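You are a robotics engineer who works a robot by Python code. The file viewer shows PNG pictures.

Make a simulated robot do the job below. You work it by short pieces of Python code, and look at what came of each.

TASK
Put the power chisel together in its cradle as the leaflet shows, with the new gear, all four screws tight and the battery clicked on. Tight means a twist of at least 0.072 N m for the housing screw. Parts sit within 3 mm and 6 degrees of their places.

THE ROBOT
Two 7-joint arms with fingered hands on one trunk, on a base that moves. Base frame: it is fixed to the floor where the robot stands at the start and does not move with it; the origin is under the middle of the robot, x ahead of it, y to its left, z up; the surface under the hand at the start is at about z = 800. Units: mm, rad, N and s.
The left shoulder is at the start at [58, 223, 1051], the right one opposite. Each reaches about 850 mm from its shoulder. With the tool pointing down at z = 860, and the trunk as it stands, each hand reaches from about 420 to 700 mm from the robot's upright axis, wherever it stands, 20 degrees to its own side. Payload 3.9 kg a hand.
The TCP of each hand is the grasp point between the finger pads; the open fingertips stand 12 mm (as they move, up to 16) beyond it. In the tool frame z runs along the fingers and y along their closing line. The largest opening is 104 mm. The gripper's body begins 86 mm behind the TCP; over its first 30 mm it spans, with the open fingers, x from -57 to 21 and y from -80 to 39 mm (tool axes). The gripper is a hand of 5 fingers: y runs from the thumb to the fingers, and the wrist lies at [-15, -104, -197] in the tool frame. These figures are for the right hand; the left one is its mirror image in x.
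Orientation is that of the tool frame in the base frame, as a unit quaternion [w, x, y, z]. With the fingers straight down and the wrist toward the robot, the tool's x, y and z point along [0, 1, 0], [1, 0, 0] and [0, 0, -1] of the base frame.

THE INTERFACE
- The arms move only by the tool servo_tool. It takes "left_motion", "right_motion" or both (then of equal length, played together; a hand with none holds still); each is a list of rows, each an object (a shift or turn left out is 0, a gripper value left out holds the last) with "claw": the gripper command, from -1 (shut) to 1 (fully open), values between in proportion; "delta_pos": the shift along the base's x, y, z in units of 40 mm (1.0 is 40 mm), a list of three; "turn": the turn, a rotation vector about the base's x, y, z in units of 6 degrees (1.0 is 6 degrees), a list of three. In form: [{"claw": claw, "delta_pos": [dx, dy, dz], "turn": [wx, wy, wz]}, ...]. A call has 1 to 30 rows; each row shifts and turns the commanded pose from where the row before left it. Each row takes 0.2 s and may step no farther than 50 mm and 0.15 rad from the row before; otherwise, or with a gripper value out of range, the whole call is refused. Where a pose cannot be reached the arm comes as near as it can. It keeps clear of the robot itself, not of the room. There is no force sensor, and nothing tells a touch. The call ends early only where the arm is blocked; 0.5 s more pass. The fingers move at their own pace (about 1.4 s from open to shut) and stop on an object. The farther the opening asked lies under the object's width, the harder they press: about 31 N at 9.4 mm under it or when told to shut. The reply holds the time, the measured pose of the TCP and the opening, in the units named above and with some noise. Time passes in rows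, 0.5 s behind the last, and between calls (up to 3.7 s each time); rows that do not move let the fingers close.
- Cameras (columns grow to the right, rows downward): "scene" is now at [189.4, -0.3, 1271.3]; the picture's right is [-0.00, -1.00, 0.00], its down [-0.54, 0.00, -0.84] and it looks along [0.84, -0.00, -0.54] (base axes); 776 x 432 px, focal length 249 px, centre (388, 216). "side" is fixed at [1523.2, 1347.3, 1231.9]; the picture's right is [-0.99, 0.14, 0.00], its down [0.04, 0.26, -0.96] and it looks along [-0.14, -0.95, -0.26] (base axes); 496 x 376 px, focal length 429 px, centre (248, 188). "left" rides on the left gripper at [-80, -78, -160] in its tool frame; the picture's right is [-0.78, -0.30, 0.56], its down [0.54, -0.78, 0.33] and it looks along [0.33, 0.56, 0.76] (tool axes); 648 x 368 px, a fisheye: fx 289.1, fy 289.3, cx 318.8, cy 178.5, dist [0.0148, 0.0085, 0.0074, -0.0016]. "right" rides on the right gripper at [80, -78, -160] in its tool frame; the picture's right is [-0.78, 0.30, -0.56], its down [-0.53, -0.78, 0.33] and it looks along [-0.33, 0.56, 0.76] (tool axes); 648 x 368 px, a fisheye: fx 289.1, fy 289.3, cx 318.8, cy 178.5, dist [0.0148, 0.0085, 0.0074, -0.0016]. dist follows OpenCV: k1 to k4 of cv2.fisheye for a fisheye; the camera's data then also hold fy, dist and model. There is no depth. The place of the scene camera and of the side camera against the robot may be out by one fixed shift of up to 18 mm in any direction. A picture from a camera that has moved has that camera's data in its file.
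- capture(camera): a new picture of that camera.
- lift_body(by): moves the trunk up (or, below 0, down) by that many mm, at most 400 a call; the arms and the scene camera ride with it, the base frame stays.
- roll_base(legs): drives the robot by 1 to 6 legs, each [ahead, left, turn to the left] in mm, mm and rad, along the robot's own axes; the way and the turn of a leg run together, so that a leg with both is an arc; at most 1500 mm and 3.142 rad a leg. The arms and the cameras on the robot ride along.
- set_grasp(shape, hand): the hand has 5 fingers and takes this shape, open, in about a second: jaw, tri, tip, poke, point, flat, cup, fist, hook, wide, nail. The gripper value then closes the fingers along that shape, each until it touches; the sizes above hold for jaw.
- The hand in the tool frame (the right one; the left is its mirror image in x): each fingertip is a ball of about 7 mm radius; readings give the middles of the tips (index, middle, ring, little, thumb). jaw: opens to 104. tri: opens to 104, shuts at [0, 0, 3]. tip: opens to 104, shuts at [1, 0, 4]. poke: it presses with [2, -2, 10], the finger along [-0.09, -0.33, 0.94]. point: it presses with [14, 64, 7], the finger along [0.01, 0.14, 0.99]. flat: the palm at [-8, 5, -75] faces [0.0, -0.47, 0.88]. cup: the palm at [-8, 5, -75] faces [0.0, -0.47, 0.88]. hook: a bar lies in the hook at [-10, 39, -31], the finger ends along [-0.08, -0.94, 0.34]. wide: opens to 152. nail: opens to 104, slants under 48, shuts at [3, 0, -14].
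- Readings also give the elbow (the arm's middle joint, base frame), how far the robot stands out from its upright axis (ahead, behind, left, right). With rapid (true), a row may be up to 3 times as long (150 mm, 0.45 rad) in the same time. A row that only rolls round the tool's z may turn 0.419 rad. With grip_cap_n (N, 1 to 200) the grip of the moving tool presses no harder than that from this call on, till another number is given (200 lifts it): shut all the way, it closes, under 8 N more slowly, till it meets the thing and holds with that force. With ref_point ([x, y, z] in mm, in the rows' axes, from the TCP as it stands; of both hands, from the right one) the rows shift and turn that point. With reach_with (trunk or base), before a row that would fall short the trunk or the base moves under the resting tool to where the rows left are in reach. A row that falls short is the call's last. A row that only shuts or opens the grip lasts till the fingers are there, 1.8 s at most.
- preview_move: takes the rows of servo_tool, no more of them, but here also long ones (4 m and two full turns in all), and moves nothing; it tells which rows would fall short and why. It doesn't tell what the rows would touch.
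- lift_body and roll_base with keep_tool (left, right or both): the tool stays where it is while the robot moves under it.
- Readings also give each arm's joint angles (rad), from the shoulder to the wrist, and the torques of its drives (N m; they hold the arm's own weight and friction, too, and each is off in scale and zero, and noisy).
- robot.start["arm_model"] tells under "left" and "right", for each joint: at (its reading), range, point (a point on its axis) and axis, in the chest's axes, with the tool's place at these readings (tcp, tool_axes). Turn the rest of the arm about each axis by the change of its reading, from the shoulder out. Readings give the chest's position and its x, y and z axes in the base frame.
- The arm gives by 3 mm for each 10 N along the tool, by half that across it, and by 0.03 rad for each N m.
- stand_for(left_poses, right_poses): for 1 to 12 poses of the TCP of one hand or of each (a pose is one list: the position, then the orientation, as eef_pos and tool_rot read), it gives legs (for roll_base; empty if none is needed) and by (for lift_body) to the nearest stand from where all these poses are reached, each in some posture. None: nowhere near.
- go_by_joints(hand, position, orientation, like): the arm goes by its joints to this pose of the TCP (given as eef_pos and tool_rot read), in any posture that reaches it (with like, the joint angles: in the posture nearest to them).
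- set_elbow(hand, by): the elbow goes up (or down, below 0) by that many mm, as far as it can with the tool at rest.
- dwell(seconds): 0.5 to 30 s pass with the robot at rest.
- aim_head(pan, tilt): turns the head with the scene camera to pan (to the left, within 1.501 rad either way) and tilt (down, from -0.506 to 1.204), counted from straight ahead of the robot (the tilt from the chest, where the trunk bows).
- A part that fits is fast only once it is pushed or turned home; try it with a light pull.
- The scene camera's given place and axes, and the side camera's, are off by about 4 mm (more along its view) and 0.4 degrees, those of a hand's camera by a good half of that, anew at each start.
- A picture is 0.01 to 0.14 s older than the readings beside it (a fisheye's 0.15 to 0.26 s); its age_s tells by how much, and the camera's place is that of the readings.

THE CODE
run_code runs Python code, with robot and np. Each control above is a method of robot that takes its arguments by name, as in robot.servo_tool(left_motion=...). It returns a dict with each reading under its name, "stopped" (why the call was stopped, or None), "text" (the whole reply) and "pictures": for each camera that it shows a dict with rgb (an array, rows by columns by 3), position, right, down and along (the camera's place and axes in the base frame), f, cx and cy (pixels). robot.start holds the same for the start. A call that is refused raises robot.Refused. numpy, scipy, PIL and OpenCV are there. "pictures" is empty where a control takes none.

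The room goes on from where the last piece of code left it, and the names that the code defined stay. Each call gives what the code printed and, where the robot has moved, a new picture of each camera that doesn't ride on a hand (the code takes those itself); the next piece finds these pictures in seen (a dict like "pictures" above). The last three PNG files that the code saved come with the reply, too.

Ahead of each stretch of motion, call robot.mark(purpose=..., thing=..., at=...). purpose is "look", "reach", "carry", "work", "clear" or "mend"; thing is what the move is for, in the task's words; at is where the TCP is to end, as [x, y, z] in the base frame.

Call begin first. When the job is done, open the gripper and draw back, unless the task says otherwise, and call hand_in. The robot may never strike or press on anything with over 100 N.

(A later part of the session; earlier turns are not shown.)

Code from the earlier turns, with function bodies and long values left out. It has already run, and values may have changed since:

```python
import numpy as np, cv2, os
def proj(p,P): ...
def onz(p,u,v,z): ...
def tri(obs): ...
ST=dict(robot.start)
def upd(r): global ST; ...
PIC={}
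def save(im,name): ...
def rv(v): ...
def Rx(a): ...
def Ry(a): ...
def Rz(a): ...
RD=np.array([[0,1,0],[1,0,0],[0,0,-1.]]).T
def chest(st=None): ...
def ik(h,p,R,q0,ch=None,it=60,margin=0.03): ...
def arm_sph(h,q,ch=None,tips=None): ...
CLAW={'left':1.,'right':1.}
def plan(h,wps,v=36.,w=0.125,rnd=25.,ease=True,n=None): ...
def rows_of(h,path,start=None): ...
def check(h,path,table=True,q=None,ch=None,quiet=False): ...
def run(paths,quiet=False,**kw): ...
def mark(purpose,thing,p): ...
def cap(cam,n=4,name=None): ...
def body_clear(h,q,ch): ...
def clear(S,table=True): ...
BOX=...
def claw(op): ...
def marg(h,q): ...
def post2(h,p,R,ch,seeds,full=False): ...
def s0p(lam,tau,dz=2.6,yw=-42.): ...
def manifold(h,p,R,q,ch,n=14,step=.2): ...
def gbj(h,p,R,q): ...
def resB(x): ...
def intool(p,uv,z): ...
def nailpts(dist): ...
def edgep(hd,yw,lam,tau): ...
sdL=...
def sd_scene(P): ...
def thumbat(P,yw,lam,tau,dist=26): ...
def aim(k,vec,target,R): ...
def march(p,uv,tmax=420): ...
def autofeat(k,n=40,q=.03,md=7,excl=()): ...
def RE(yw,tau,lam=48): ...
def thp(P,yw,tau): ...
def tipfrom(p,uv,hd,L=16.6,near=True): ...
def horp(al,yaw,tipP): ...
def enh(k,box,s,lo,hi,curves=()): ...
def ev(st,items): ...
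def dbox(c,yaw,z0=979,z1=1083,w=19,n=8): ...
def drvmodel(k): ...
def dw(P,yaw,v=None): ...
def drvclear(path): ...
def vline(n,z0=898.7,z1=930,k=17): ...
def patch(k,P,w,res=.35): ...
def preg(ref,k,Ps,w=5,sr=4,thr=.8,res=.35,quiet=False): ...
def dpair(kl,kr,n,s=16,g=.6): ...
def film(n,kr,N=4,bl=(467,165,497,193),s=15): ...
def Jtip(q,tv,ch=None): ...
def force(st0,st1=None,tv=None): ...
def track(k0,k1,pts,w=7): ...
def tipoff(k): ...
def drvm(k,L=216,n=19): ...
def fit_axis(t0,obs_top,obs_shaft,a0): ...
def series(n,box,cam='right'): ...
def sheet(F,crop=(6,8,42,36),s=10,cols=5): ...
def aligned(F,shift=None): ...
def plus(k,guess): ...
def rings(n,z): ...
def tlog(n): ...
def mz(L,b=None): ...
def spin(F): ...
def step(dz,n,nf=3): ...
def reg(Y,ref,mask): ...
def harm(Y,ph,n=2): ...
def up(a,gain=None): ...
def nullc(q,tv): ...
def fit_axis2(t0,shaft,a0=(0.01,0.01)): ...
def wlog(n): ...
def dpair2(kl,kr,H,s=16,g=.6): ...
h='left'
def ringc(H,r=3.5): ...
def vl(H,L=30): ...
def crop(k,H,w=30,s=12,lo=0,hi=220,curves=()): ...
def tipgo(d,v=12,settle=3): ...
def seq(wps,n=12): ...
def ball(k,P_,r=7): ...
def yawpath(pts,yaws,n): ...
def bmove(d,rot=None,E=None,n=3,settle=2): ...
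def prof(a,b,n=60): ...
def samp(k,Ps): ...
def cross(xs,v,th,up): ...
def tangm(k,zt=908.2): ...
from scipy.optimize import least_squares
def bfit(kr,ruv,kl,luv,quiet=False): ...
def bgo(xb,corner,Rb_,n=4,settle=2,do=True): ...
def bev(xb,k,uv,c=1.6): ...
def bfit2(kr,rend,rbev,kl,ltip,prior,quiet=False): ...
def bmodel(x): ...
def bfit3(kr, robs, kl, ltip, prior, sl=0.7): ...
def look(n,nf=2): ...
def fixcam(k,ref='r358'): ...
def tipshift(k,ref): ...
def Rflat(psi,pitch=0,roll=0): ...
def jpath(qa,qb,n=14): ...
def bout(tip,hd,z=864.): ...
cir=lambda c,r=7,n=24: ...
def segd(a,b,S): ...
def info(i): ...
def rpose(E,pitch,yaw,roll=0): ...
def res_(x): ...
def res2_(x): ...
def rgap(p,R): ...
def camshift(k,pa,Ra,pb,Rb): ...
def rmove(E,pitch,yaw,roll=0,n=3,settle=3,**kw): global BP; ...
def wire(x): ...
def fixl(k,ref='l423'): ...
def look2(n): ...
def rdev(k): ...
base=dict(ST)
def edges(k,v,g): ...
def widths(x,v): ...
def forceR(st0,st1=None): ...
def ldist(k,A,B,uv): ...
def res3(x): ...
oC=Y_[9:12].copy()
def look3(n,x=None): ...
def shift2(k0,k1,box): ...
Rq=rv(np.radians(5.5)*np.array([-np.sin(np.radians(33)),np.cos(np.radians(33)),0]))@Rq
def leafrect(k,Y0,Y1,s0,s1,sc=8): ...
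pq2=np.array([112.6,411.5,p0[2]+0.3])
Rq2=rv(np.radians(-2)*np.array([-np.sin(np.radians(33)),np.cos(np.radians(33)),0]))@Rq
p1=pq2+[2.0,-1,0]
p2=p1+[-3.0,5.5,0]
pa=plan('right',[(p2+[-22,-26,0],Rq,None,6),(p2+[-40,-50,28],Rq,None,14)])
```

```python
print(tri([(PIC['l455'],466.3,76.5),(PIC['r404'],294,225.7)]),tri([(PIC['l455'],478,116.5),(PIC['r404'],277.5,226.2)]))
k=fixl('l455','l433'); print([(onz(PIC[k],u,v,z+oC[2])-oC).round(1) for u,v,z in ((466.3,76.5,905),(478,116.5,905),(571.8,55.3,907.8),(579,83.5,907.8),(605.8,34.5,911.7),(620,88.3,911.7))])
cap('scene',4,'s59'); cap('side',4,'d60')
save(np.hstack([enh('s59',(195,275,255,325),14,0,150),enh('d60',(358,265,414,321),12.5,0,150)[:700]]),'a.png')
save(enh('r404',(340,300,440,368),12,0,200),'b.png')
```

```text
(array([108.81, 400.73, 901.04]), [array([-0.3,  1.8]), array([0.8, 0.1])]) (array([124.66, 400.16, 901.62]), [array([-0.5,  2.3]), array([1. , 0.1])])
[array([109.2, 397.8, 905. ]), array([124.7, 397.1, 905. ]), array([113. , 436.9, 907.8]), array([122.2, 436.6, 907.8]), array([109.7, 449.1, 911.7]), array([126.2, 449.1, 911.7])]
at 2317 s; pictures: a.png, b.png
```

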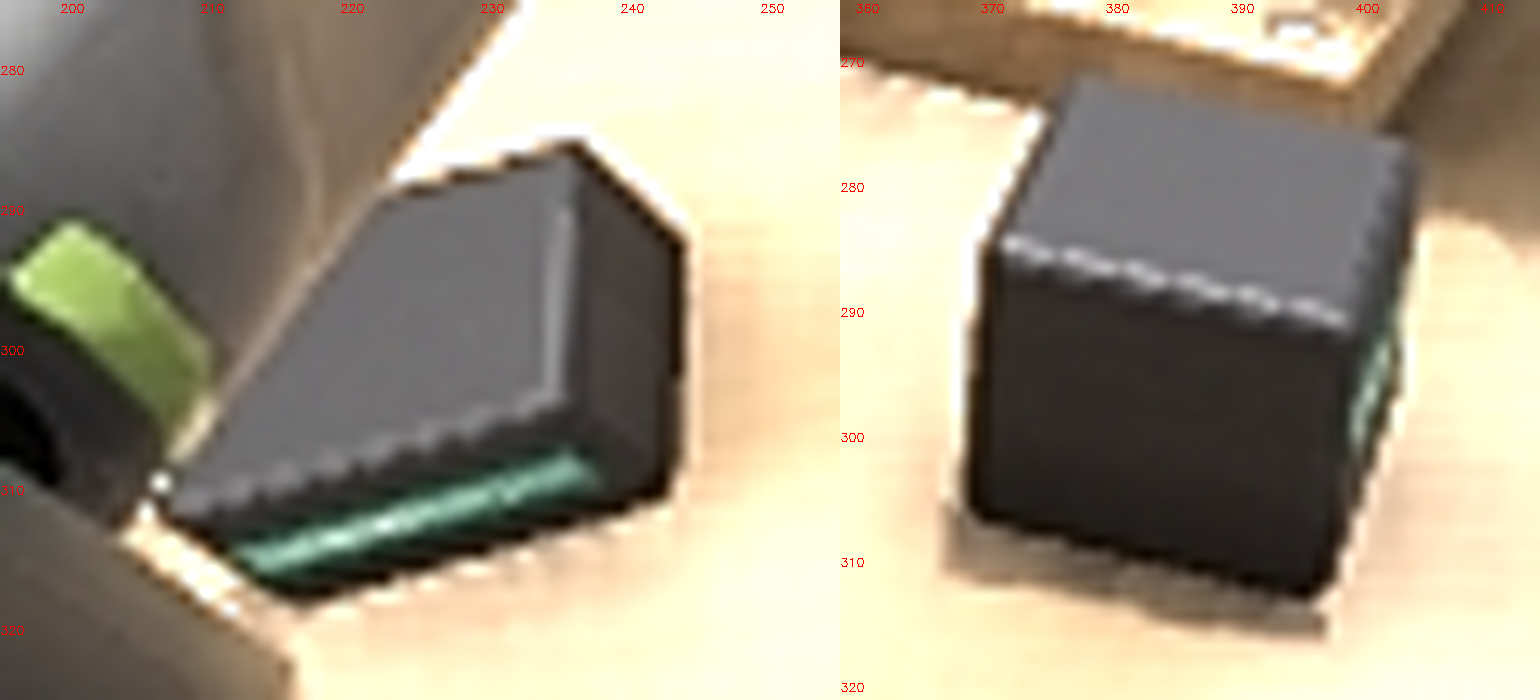

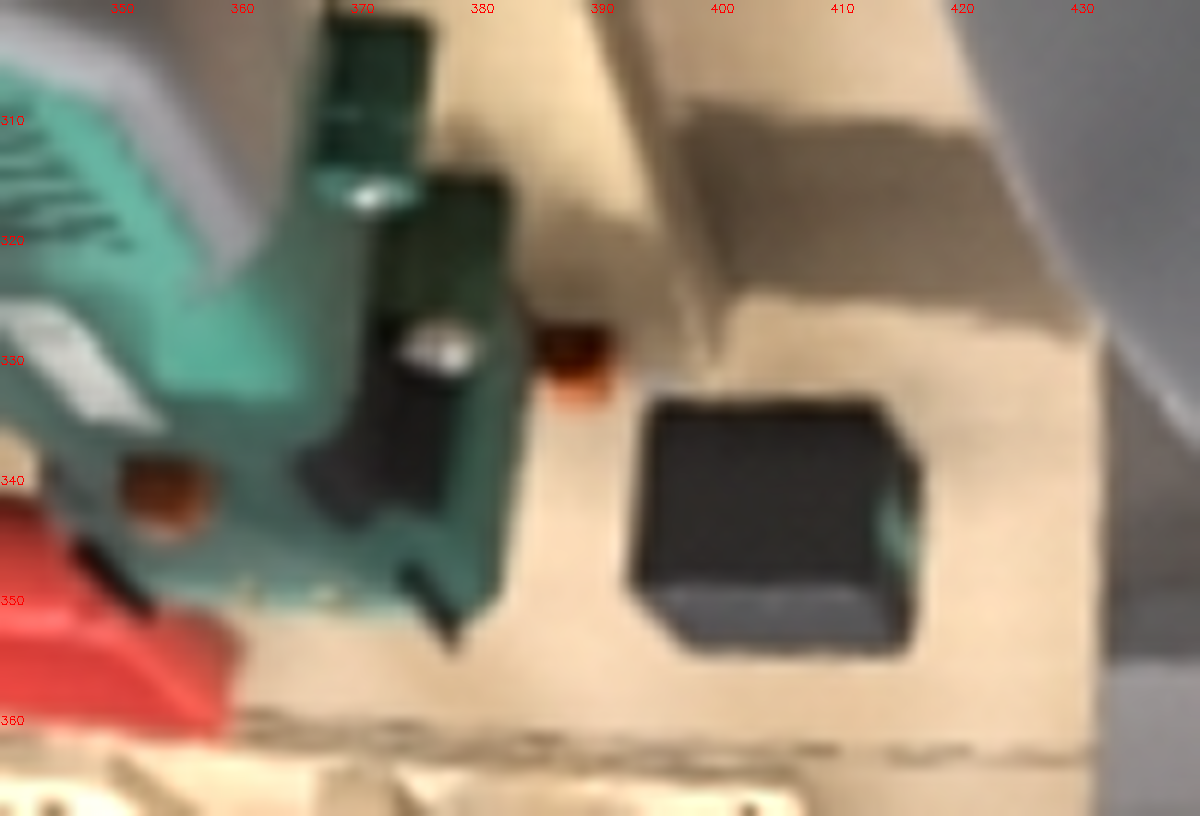

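```python
ob=[('s59',(1,-1,1),(236.4,284.8)),('s59',(-1,-1,1),(235.3,304)),('s59',(-1,1,1),(206.6,311.5)),('s59',(1,-1,0),(243.9,292)),('s59',(-1,-1,0),(243,310.6)),('s59',(-1,1,0),(216,318.4)),
    ('d60',(1,-1,1),(375.8,270.3)),('d60',(-1,-1,1),(404,276.3)),('d60',(-1,1,1),(398.7,291.5)),('d60',(1,1,1),(369.3,284.5)),('d60',(1,1,0),(367.5,306.6)),('d60',(-1,1,0),(397,313.4)),
    ('r404',(1,-1,0),(393.7,333.2)),('r404',(-1,-1,0),(413,333.2)),('r404',(1,-1,1),(392,348.8)),('r404',(-1,1,1),(416,354.5)),('r404',(1,1,1),(397,354.7))]
def bres(x):
    r=[]
    for k,m,uv in ob:
        P=np.array([x[0],x[1],860])+Rz(x[2])@(np.array(m)*x[3:6])+(x[6:9] if k=='d60' else x[9:12] if k=='s59' else x[12:15])
        r+=list((proj(PIC[k],P[None])[0]-uv)/.5)
    return r+list(x[6:15]/2.5)
o=least_squares(bres,np.r_[54,885,0,22,27,42,np.zeros(9)]); BT=o.x; print(BT.round(1),np.sqrt(np.mean(o.fun**2)).round(2))
# leaflet: the battery in the part box and on the tool
cand_=[k for k in PIC if k[0] in 'lr' and k[1:].isdigit()]
def leafscore(k,Y,s):
    P=np.array([208,Y,860.])+s*np.array([152,0,268.])/np.hypot(152,268); uv=proj(PIC[k],P[None])[0]; d=PIC[k]['position']-P
    n=np.array([-268,0,152.])/np.hypot(152,268); c=d@n/np.linalg.norm(d)
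    return (np.linalg.norm(d)/max(c,0.01)**.5 if 25<uv[0]<620 and 20<uv[1]<348 else 1e9)
for Y,s,box in ((330,85,(315,395,55,105)),(297,68,(232,315,30,85)),(215,50,(150,235,30,75))):
    ks=sorted(cand_,key=lambda k:leafscore(k,Y,s))[:6]; print([(k,round(leafscore(k,Y,s))) for k in ks])
    ims=[leafrect(k,*box,6) for k in ks]; globals()['LI%d'%Y]=np.vstack([np.hstack(ims[:3]),np.hstack(ims[3:])])
save(LI330,'a.png'); save(LI297,'b.png'); save(LI215,'c.png')
```

```text
[ 56.9 893.3   6.6  21.8  26.5  37.3   2.7  -0.4   2.3  -1.1   0.5  -0.8  -1.5  -0.1  -0.4] 0.52
[('r398', 232), ('r399', 233), ('r400', 233), ('r397', 233), ('r396', 236), ('l406', 240)]
[('r397', 216), ('r398', 216), ('r399', 217), ('r400', 217), ('r396', 218), ('r59', 218)]
[('r389', 217), ('r387', 218), ('r388', 218), ('r386', 219), ('r2', 227), ('r401', 229)]
at 2317 s; pictures: a.png, b.png, c.png
```

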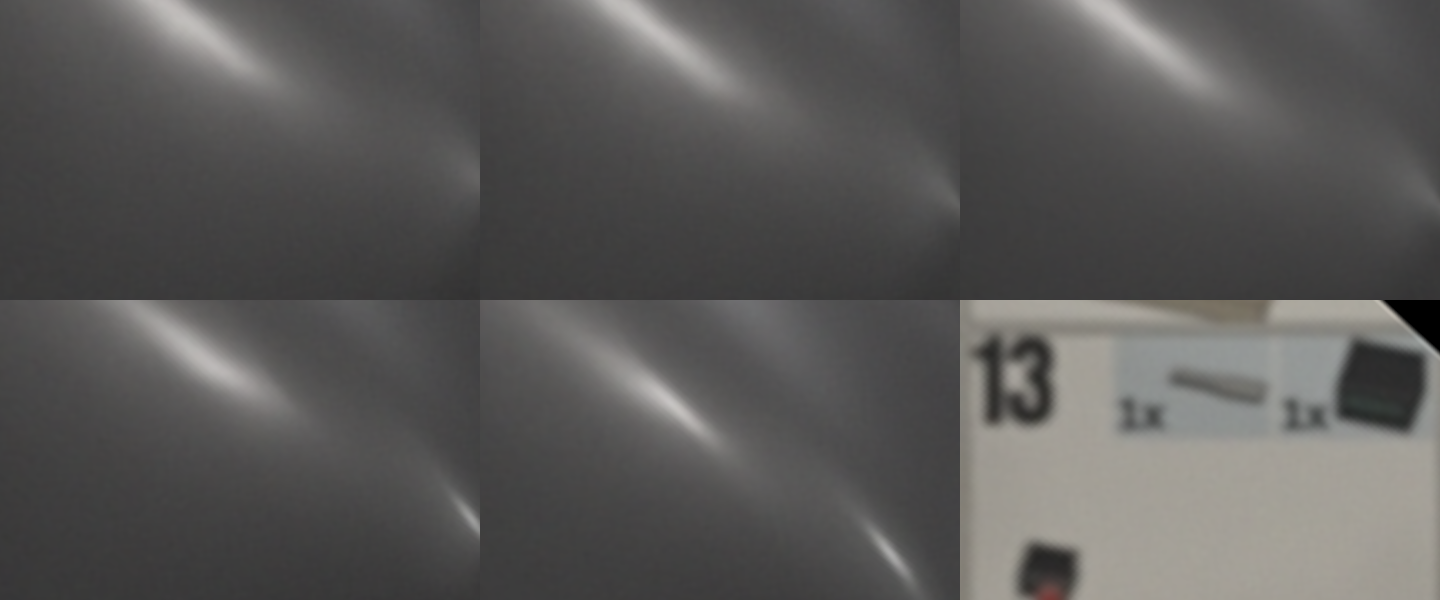

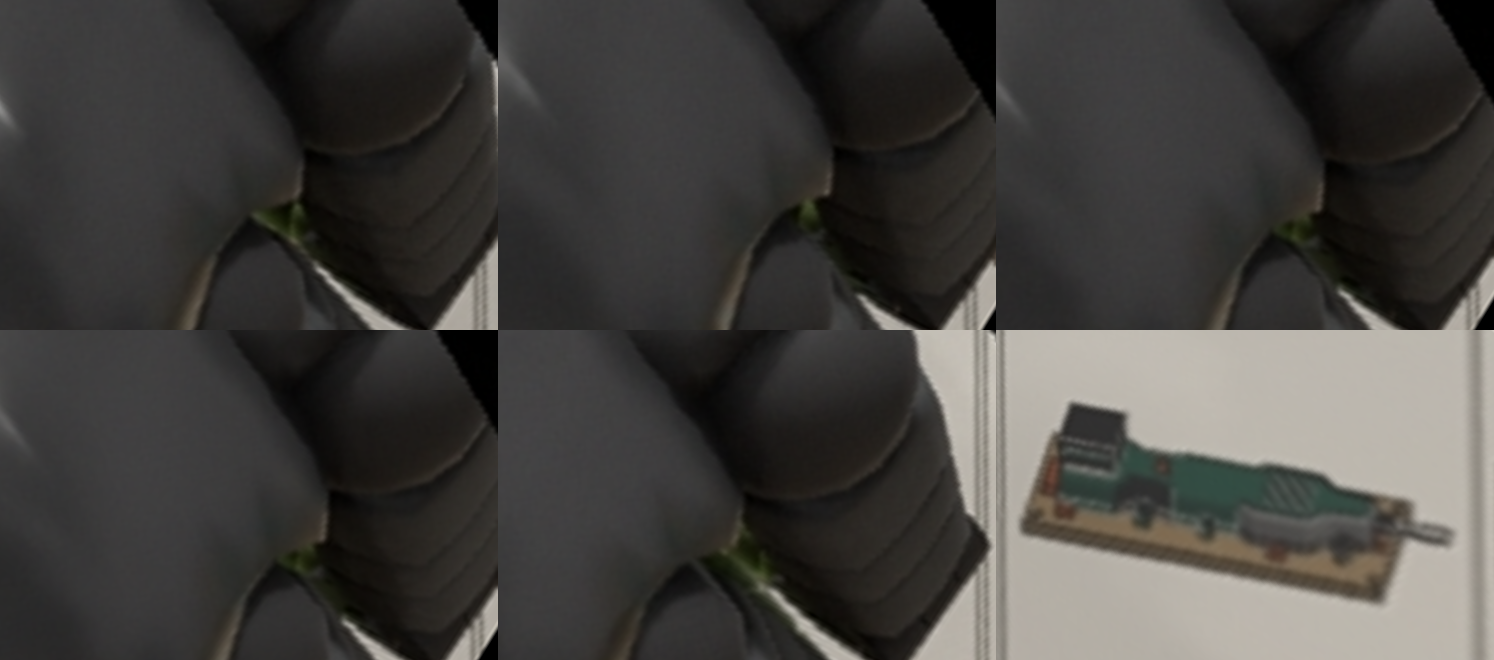

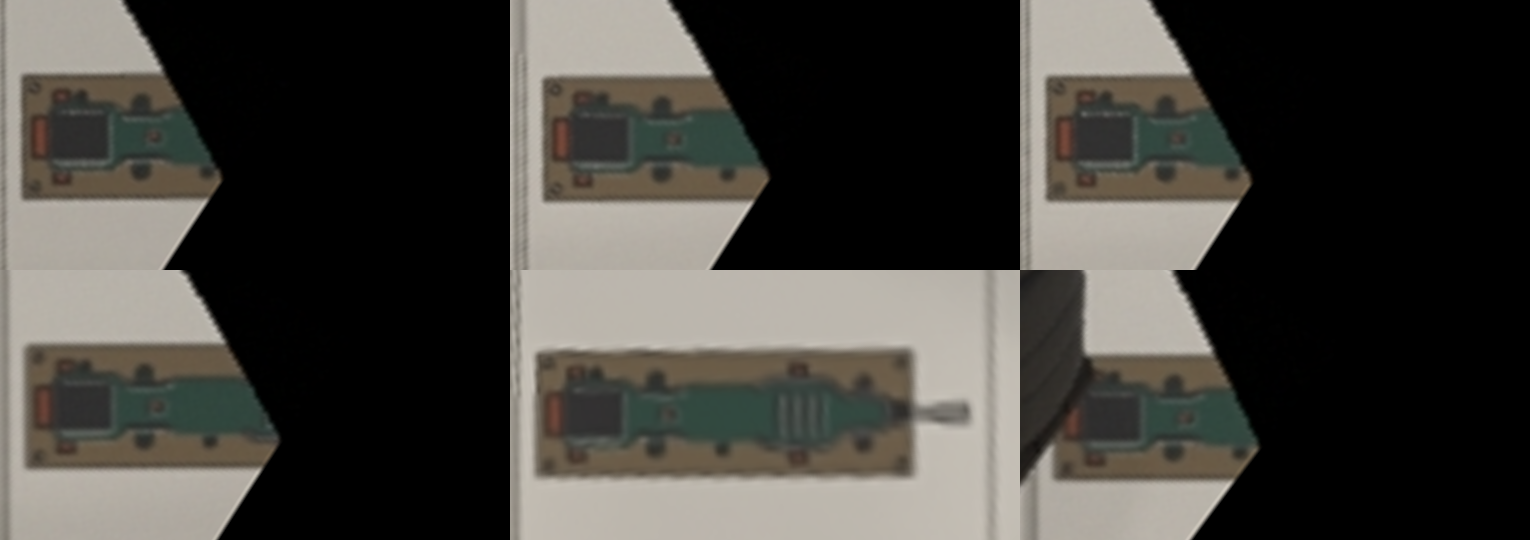

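```python
ch=chest(); print(ch[0])
ql=np.array(ST['left_joint angles']); bat=BOX.pop('bat'); wk=BOX['works']
for nm,R0_ in (('RD',RD),('tilt-20',Ry(-20)@RD),('tilt+20',Ry(20)@RD),('x-25',Rx(-25)@RD),('yaw-90',Rz(-90)@RD),('yaw90',Rz(90)@RD),('yaw180',Rz(180)@RD)):
    for p,yw in (([57,893,884],6.6),([115,750,948],0),([90,820,990],3)):
        s=post2('left',p,Rz(yw)@R0_,ch,list(sdL)+[ql]); print(nm,p,round(s[0],1),None if s[1] is None else np.degrees(s[1]).round(0))
```

```text
[-324.52  625.4  1216.  ]
RD [57, 893, 884] -99 None
RD [115, 750, 948] -99 None
RD [90, 820, 990] -99 None
tilt-20 [57, 893, 884] -99 None
tilt-20 [115, 750, 948] -99 None
tilt-20 [90, 820, 990] -99 None
tilt+20 [57, 893, 884] 4.6 [ -26.   24.   43.  139.   36. -109.   25.]
tilt+20 [115, 750, 948] 8.2 [   9.   62.   -7.  136.   55. -106.   69.]
tilt+20 [90, 820, 990] 2.1 [ 79. 102. -80. 142.  73. -82.  74.]
x-25 [57, 893, 884] 6.8 [  65.  126. -123.  137.  154.   20.  -41.]
x-25 [115, 750, 948] -99 None
x-25 [90, 820, 990] -99 None
yaw-90 [57, 893, 884] 21.9 [ 47. 115. -93. 122. 142. -29. -95.]
yaw-90 [115, 750, 948] 18.8 [  6. 104. -29. 125. 120. -34. -52.]
yaw-90 [90, 820, 990] 15.4 [ 26. 121. -54. 129. 146. -35. -78.]
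yaw90 [57, 893, 884] -99 None
yaw90 [115, 750, 948] -99 None
yaw90 [90, 820, 990] -99 None
yaw180 [57, 893, 884] 31.1 [ -11.   99.  -22.  113.  117.  -78. -134.]
yaw180 [115, 750, 948] 26.2 [ 104.   66. -120.  105.  124.  -89. -120.]
yaw180 [90, 820, 990] 16.6 [ 122.   82. -129.  113.  123.  -98. -118.]
at 2317 s; pictures: none, as the robot has not moved
```

```python
BOX['blade']=([107,395,899],[127,470,912]); BOX['bat']=([32,864,860],[82,923,898])
Rp=Rz(-90+6.6)@RD
pl=plan(h,[([165,320,975],None,None),([130,520,1030],Rz(-110)@RD,None),([90,760,1010],Rz(-90)@RD,None),([60,885,975],Rp,None)],v=40)
pr=plan('right',[([10,270,1000],None,1)],v=25)
qa,qb=ql.copy(),np.array(ST['right_joint angles']); g=[]
for i in range(len(pl)):
    a=pl[i]; b=pr[min(i,len(pr)-1)]; qa,e1,e2=ik('left',a[0],a[1],qa); qb=ik('right',b[0],b[1],qb)[0]
    A=arm_sph('left',qa); B=arm_sph('right',qb)
    print(i,a[0].round(0),round(e1,1),np.degrees(qa).round(0),round(marg('left',qa)),round(body_clear('left',qa,ch)),round((np.linalg.norm(A[:,None,:3]-B[None,:,:3],axis=2)-A[:,None,3]-B[None,:,3]).min()),{k:v for k,v in clear(A).items() if v[0]<45})
print(robot.preview_move(left_motion=rows_of('left',pl))['text'][:400])
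```

```text
0 [169. 291. 914.] 0.0 [  91.    8. -110.   71.   92.  -42.  -71.] 31 217 38 {'leaf': (43.0, 16), 'gear': (30.0, 0)}
1 [167. 306. 944.] 0.0 [  95.   11. -109.   77.   92.  -44.  -69.] 34 221 26 {}
2 [164. 324. 971.] 0.0 [  98.   15. -108.   82.   94.  -45.  -66.] 38 225 35 {}
3 [160. 346. 982.] 0.0 [  99.   19. -107.   86.   96.  -47.  -62.] 40 230 53 {}
4 [156. 369. 989.] 0.0 [ 100.   23. -107.   89.   98.  -47.  -58.] 40 236 80 {}
5 [152. 392. 995.] 0.0 [ 101.   27. -106.   92.  101.  -48.  -53.] 41 242 111 {}
6 [ 148.  415. 1001.] 0.0 [ 101.   31. -105.   95.  104.  -49.  -50.] 42 248 134 {}
7 [ 144.  439. 1008.] 0.0 [ 102.   35. -105.   98.  106.  -49.  -46.] 42 255 152 {}
8 [ 140.  462. 1014.] 0.0 [ 102.   39. -104.  101.  109.  -50.  -43.] 43 248 172 {}
9 [ 136.  485. 1020.] 0.0 [ 102.   44. -104.  103.  112.  -50.  -40.] 41 240 192 {}
10 [ 132.  508. 1026.] 0.0 [ 103.   49. -104.  105.  115.  -51.  -37.] 39 234 214 {}
11 [ 127.  539. 1028.] 0.0 [ 104.   55. -105.  110.  115.  -51.  -34.] 34 219 240 {}
12 [ 121.  576. 1025.] 0.0 [ 105.   62. -106.  116.  113.  -51.  -31.] 28 200 271 {}
13 [ 114.  615. 1022.] 0.0 [ 106.   70. -107.  121.  111.  -52.  -30.] 23 185 305 {}
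14 [ 108.  653. 1019.] 0.0 [ 107.   78. -108.  125.  109.  -53.  -30.] 19 175 326 {}
15 [ 101.  691. 1016.] 0.0 [ 108.   87. -109.  128.  108.  -56.  -32.] 16 172 326 {}
16 [  95.  729. 1013.] 0.0 [ 109.   96. -108.  131.  108.  -59.  -34.] 13 176 326 {}
17 [  88.  767. 1007.] 0.0 [ 109.  105. -108.  132.  108.  -62.  -38.] 12 186 326 {}
18 [ 80. 804. 998.] 0.0 [ 108.  113. -107.  132.  109.  -65.  -44.] 12 201 326 {}
19 [ 71. 840. 988.] 0.0 [ 108.  120. -107.  131.  110.  -68.  -50.] 13 220 326 {}
20 [ 63. 872. 979.] 0.0 [ 107.  126. -107.  129.  110.  -71.  -55.] 15 233 326 {}
21 [ 60. 885. 975.] 0.0 [ 107.  128. -107.  128.  111.  -72.  -58.] 16 237 326 {}
every row is in reach
left fingertips at the last pose, as now bent (base frame): [[1205.0, 752.0, 988.0], [1226.0, 764.0, 1022.0], [1242.0, 756.0, 1030.0], [1251.0, 751.0, 1037.0], [1226.0, 781.0, 990.0]]
at 2317 s; pictures: scene, side
```

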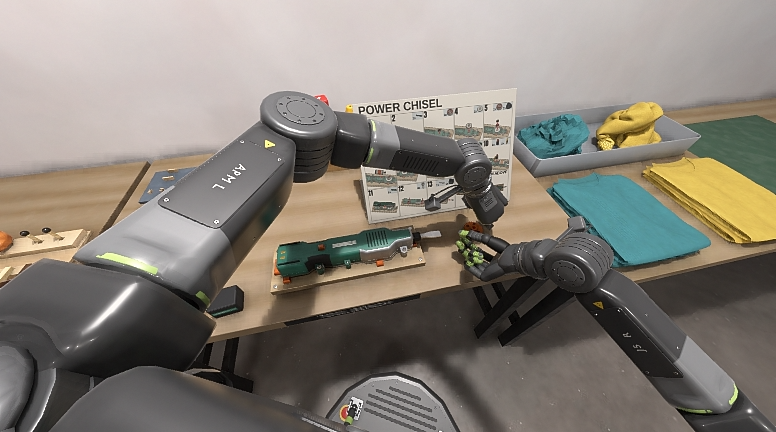

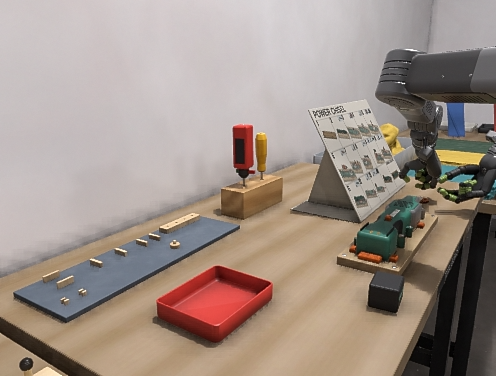

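```python
mark('reach','battery',[57,893,884])
pl=plan(h,[([165,320,975],None,None),([135,520,1025],Rz(-110)@RD,None),([108,745,995],Rz(-90)@RD,None)],v=40)
run({'left':pl+[pl[-1]]*1,'right':pr},grip_cap_n=40)
upd(robot.set_grasp(shape='tri',hand='left')); CLAW[h]=1; print(ST['left_fingertips'])
cap('left',3,'l456')
uv=proj(PIC['l456'],np.array([[115,750,924.]]))[0]; print(uv); u0,v0=int(uv[0]),int(uv[1])
RL=np.vstack([np.linspace([x,728,928],[x,771.4,928],10) for x in (90.4,139.7)])
save(enh('l456',(u0-65,v0-55,u0+65,v0+55),9,0,160,[RL]),'a.png'); save(enh('l456',(0,0,648,368),2,0,255),'b.png')
```

```text
left at [107.18 746.06 993.6 ] rot [  0.23  -0.1  -90.1 ] err [-0.82  1.06 -1.4 ] [0.08, -0.21, -0.1] open 20.6 q [ 103.   98. -105.  129.  107.  -57.  -36.] elbow [ -44. 1098. 1204.] t 2322.3
right at [  9.   269.86 998.2 ] rot [  98.22   28.44 -115.71] err [-1.   -0.14 -1.8 ] [0.21, 0.02, 0.09] open 97.4 q [  30.   58.  -32.  121. -101.   64.  -19.] elbow [-434.  122. 1059.] t 2322.3
[[-8.1, 58.6, 3.5], [10.3, 56.1, 2.9], [24.9, -7.3, -54.4], [35.9, -7.9, -62.0], [-1.6, -58.1, 2.4]]
[361.87 255.74]
at 2326 s; pictures: scene, side, a.png, b.png
```

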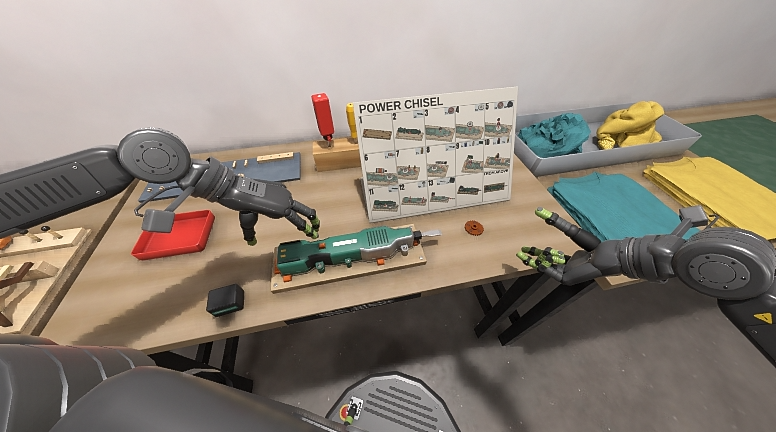

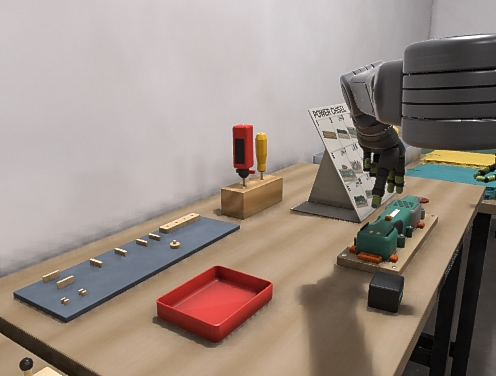

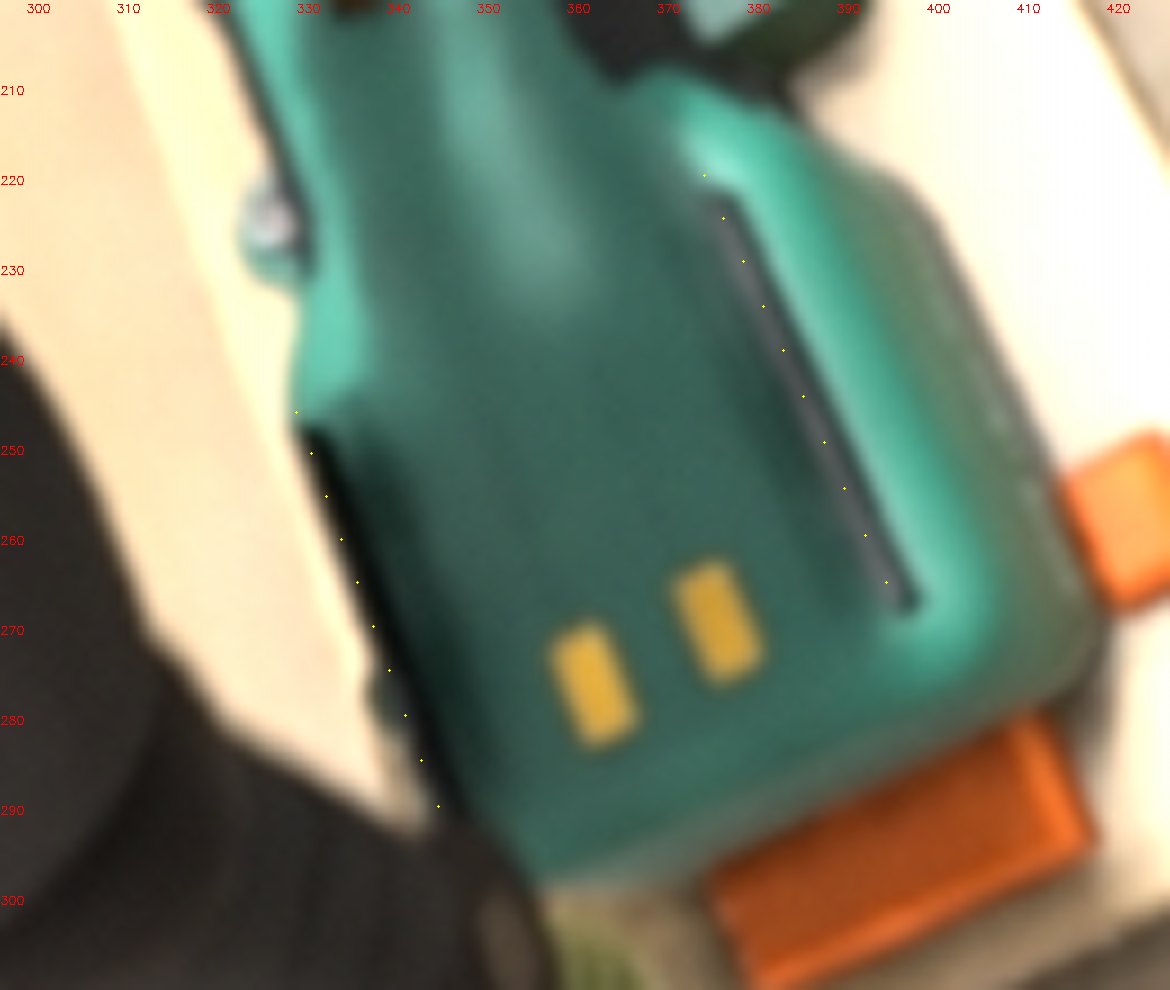

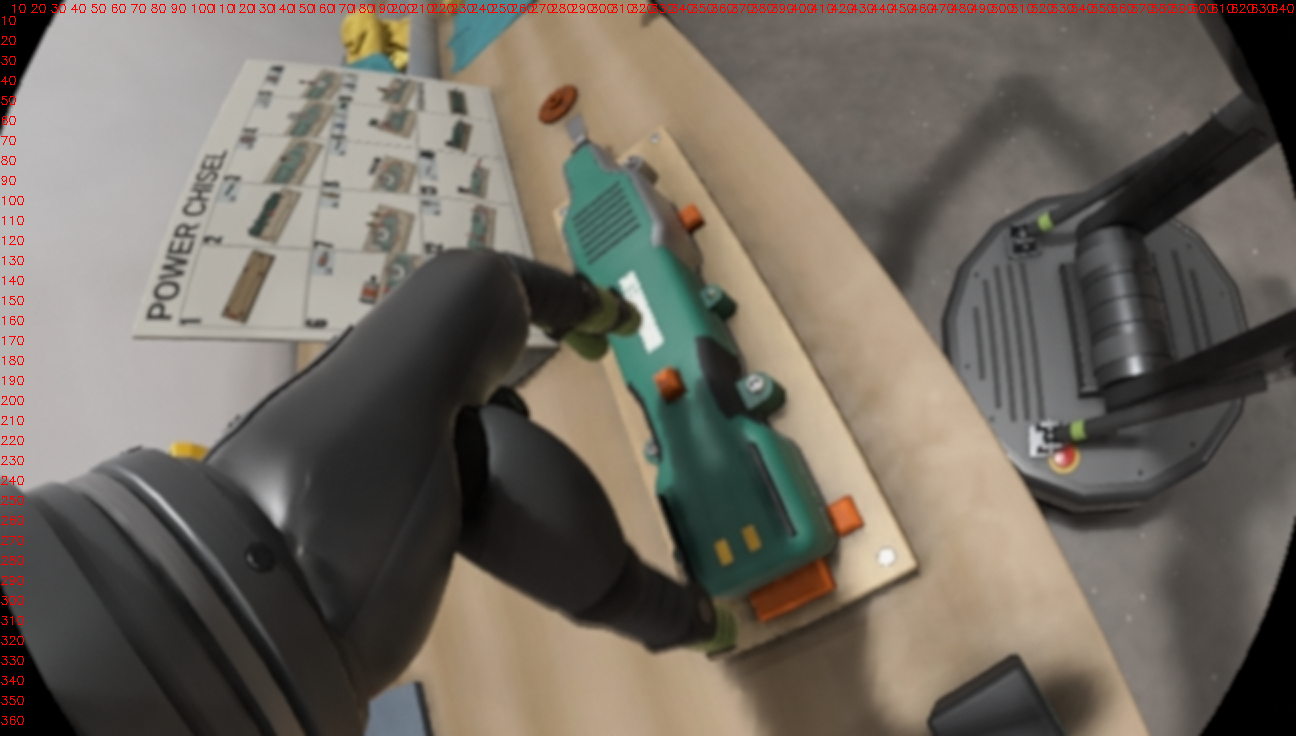

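```python
del BOX['bat']
pa=plan(h,[([72,860,965],Rp,claw(80),30),([57,893.3,915],Rp,claw(74),16)])
check(h,pa); run({h:pa+[pa[-1]]*2}); print(ST['left_fingertips'])
cap('left',2,'l457')
def boxw(c,R,hw=(21.8,26.5,37.3)):
    V=lambda m: np.array(c)+R@(np.array(m)*hw); C=[]
    for z in (0,1):
        q=[(1,1,z),(1,-1,z),(-1,-1,z),(-1,1,z),(1,1,z)]
        for i in range(4): C.append(np.linspace(V(q[i]),V(q[i+1]),10))
    return np.vstack(C)
save(enh('l457',(270,170,410,310),8,0,160,[boxw([BT[0],BT[1],860],Rz(BT[2]))]),'a.png')
```

```text
left 10 rows; ik err 0.0 q [ 100.  126. -115.  125.  109.  -60.  -66.] {'cradle': (27.0, 0, 8), 'works': (29.0, 0, 4), 'btn': (50.0, 0, 0), 'table': (43.0, 0, 9)}
left at [ 57.08 894.73 914.9 ] rot [  0.1    0.23 -83.07] err [ 0.08  1.43 -0.1 ] [0.21, 0.09, 0.33] open 76.3 q [ 105.  128. -117.  125.  107.  -63.  -65.] elbow [-210. 1126. 1160.] t 2330.3
[[-8.9, 44.6, 4.7], [9.2, 44.2, 3.9], [24.9, -7.3, -54.4], [35.9, -7.9, -62.0], [0.3, -43.8, 3.1]]
at 2332 s; pictures: scene, side, a.png
```

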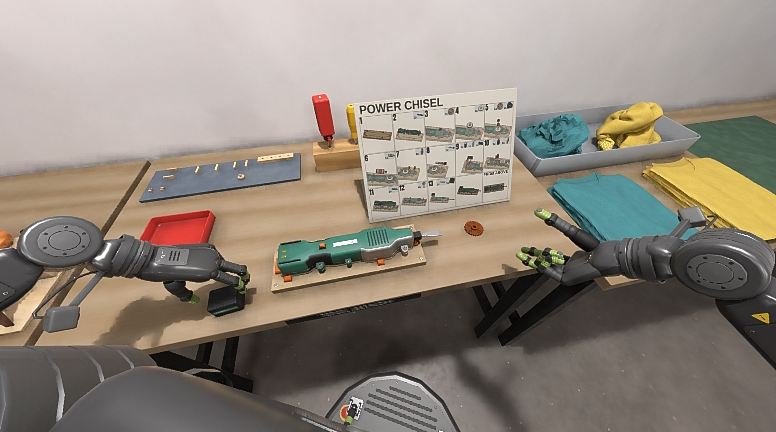

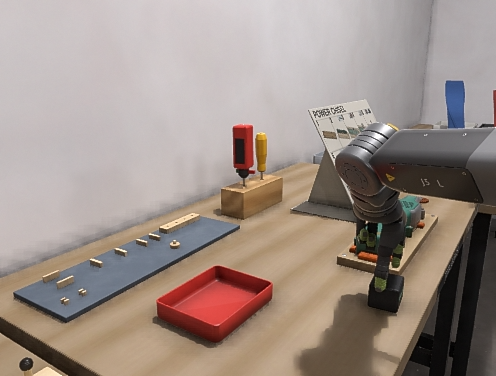

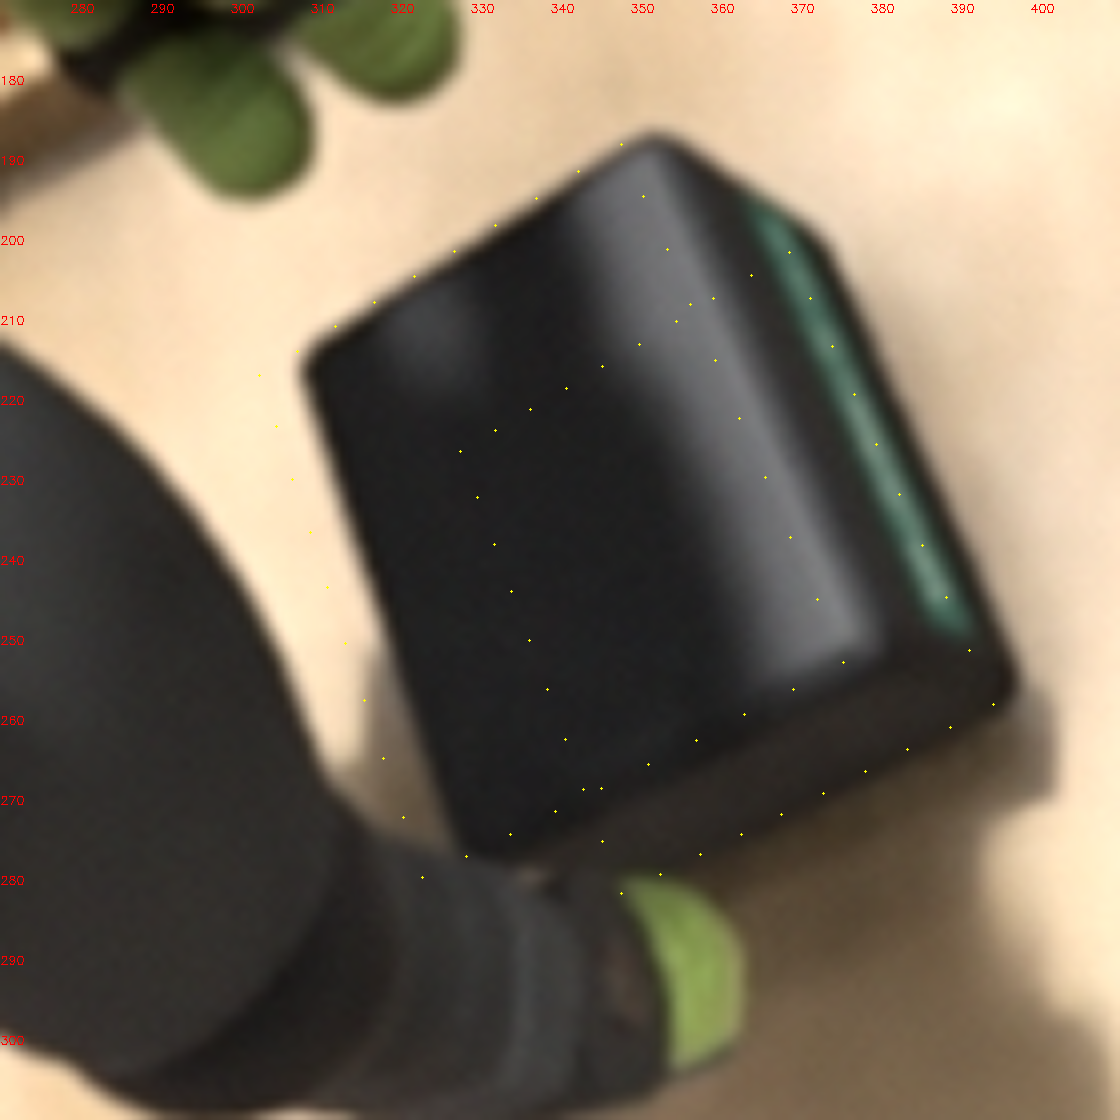

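```python
import inspect
p=cap('left',4,'l458'); s=cap('scene',4,'s60')
from PIL import Image
Image.fromarray(cv2.resize(p['rgb'].astype(np.uint8),None,fx=2,fy=2,interpolation=cv2.INTER_CUBIC)).save('a.png')
Image.fromarray(cv2.resize(s['rgb'].astype(np.uint8),None,fx=2,fy=2,interpolation=cv2.INTER_CUBIC)).save('b.png')
Image.fromarray(cv2.resize(PIC['l456']['rgb'].astype(np.uint8),None,fx=2,fy=2,interpolation=cv2.INTER_CUBIC)).save('c.png')
print(PIC['l456']['position'], RL if np.size(RL)<60 else np.shape(RL))
```

```text
[  27.53  821.43 1151.8 ] (20, 3)
at 2337 s; pictures: a.png, b.png, c.png
```

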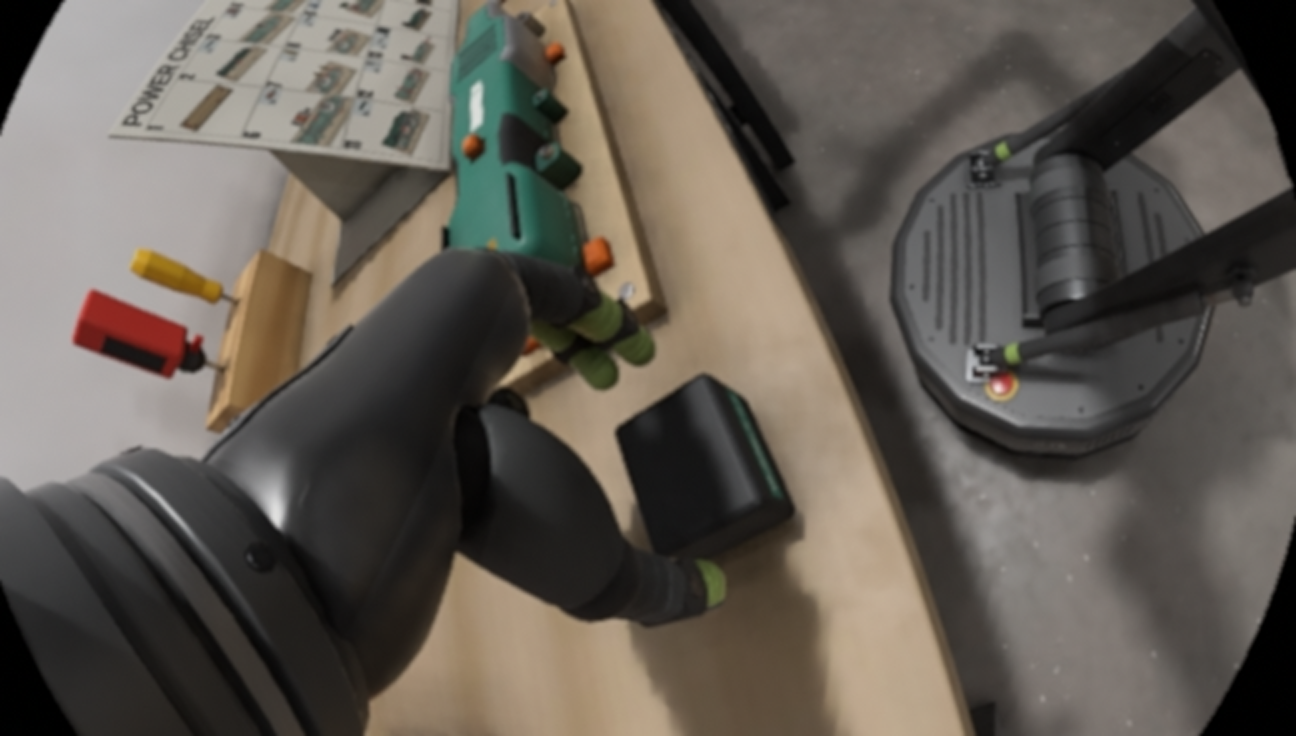

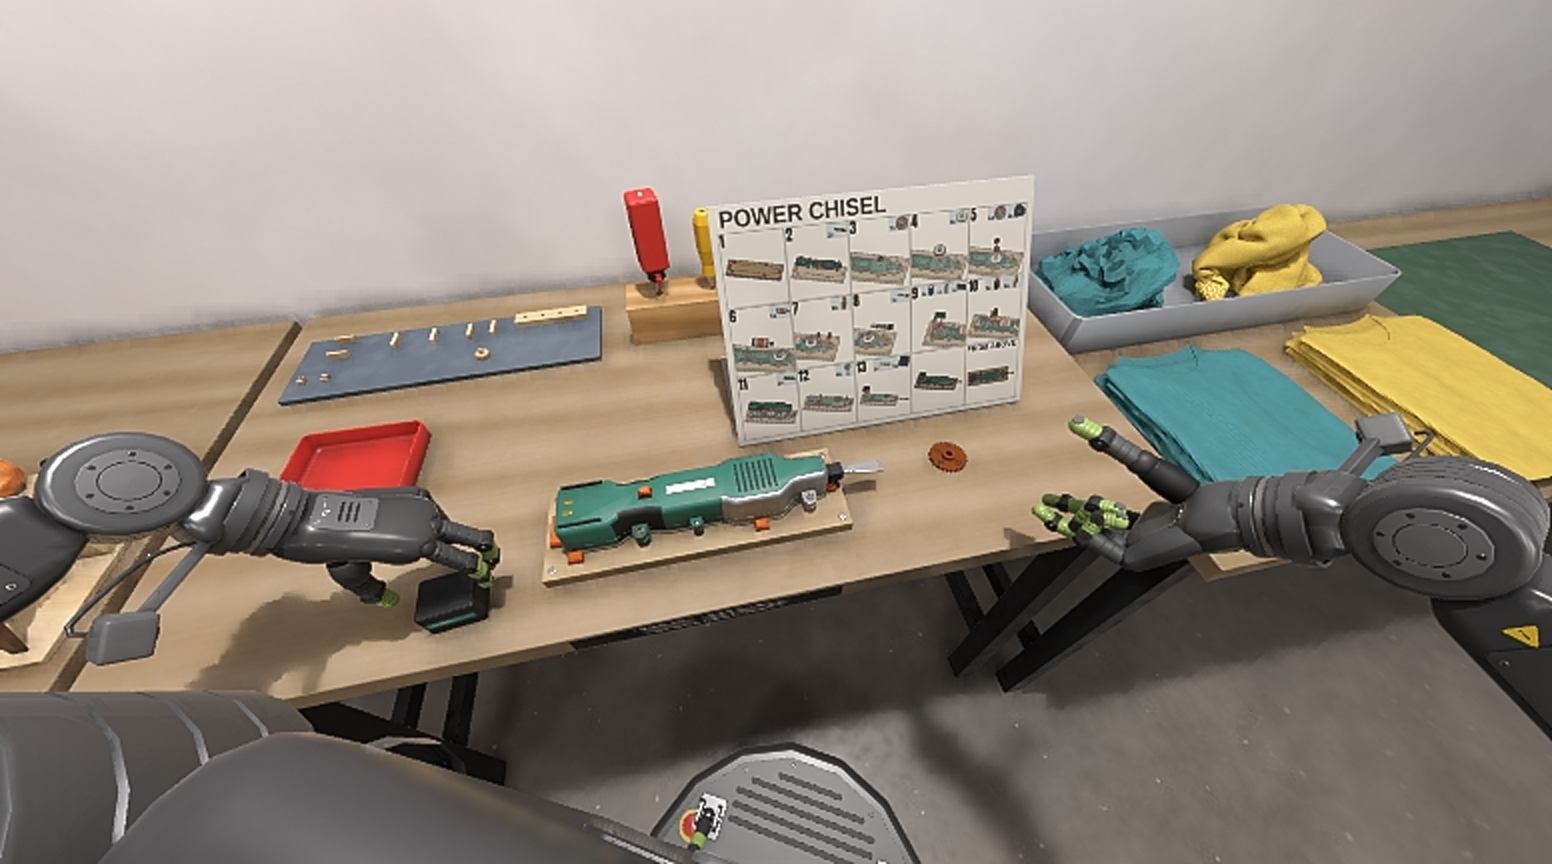

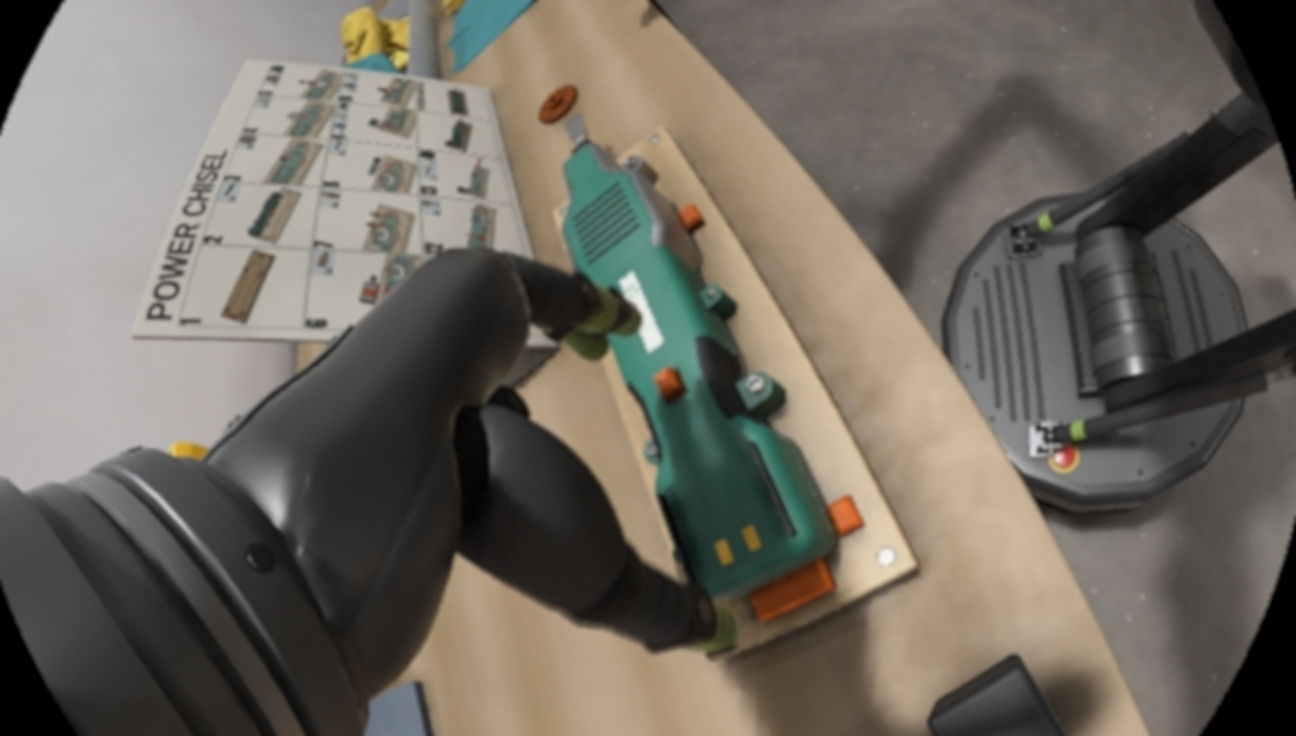

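```python
C=boxw((53,892.5,860),Rz(6.6))
a=enh('l458',(290,170,420,300),6,0,160,[C])
uv=proj(PIC['s60'],C); print(uv.min(0),uv.max(0))
b=enh('s60',(195,270,260,335),12,0,160,[C])
save(np.hstack([a,b]),'a.png')
```

```text
[207.42 284.23] [245.11 318.18]
at 2337 s; pictures: a.png
```

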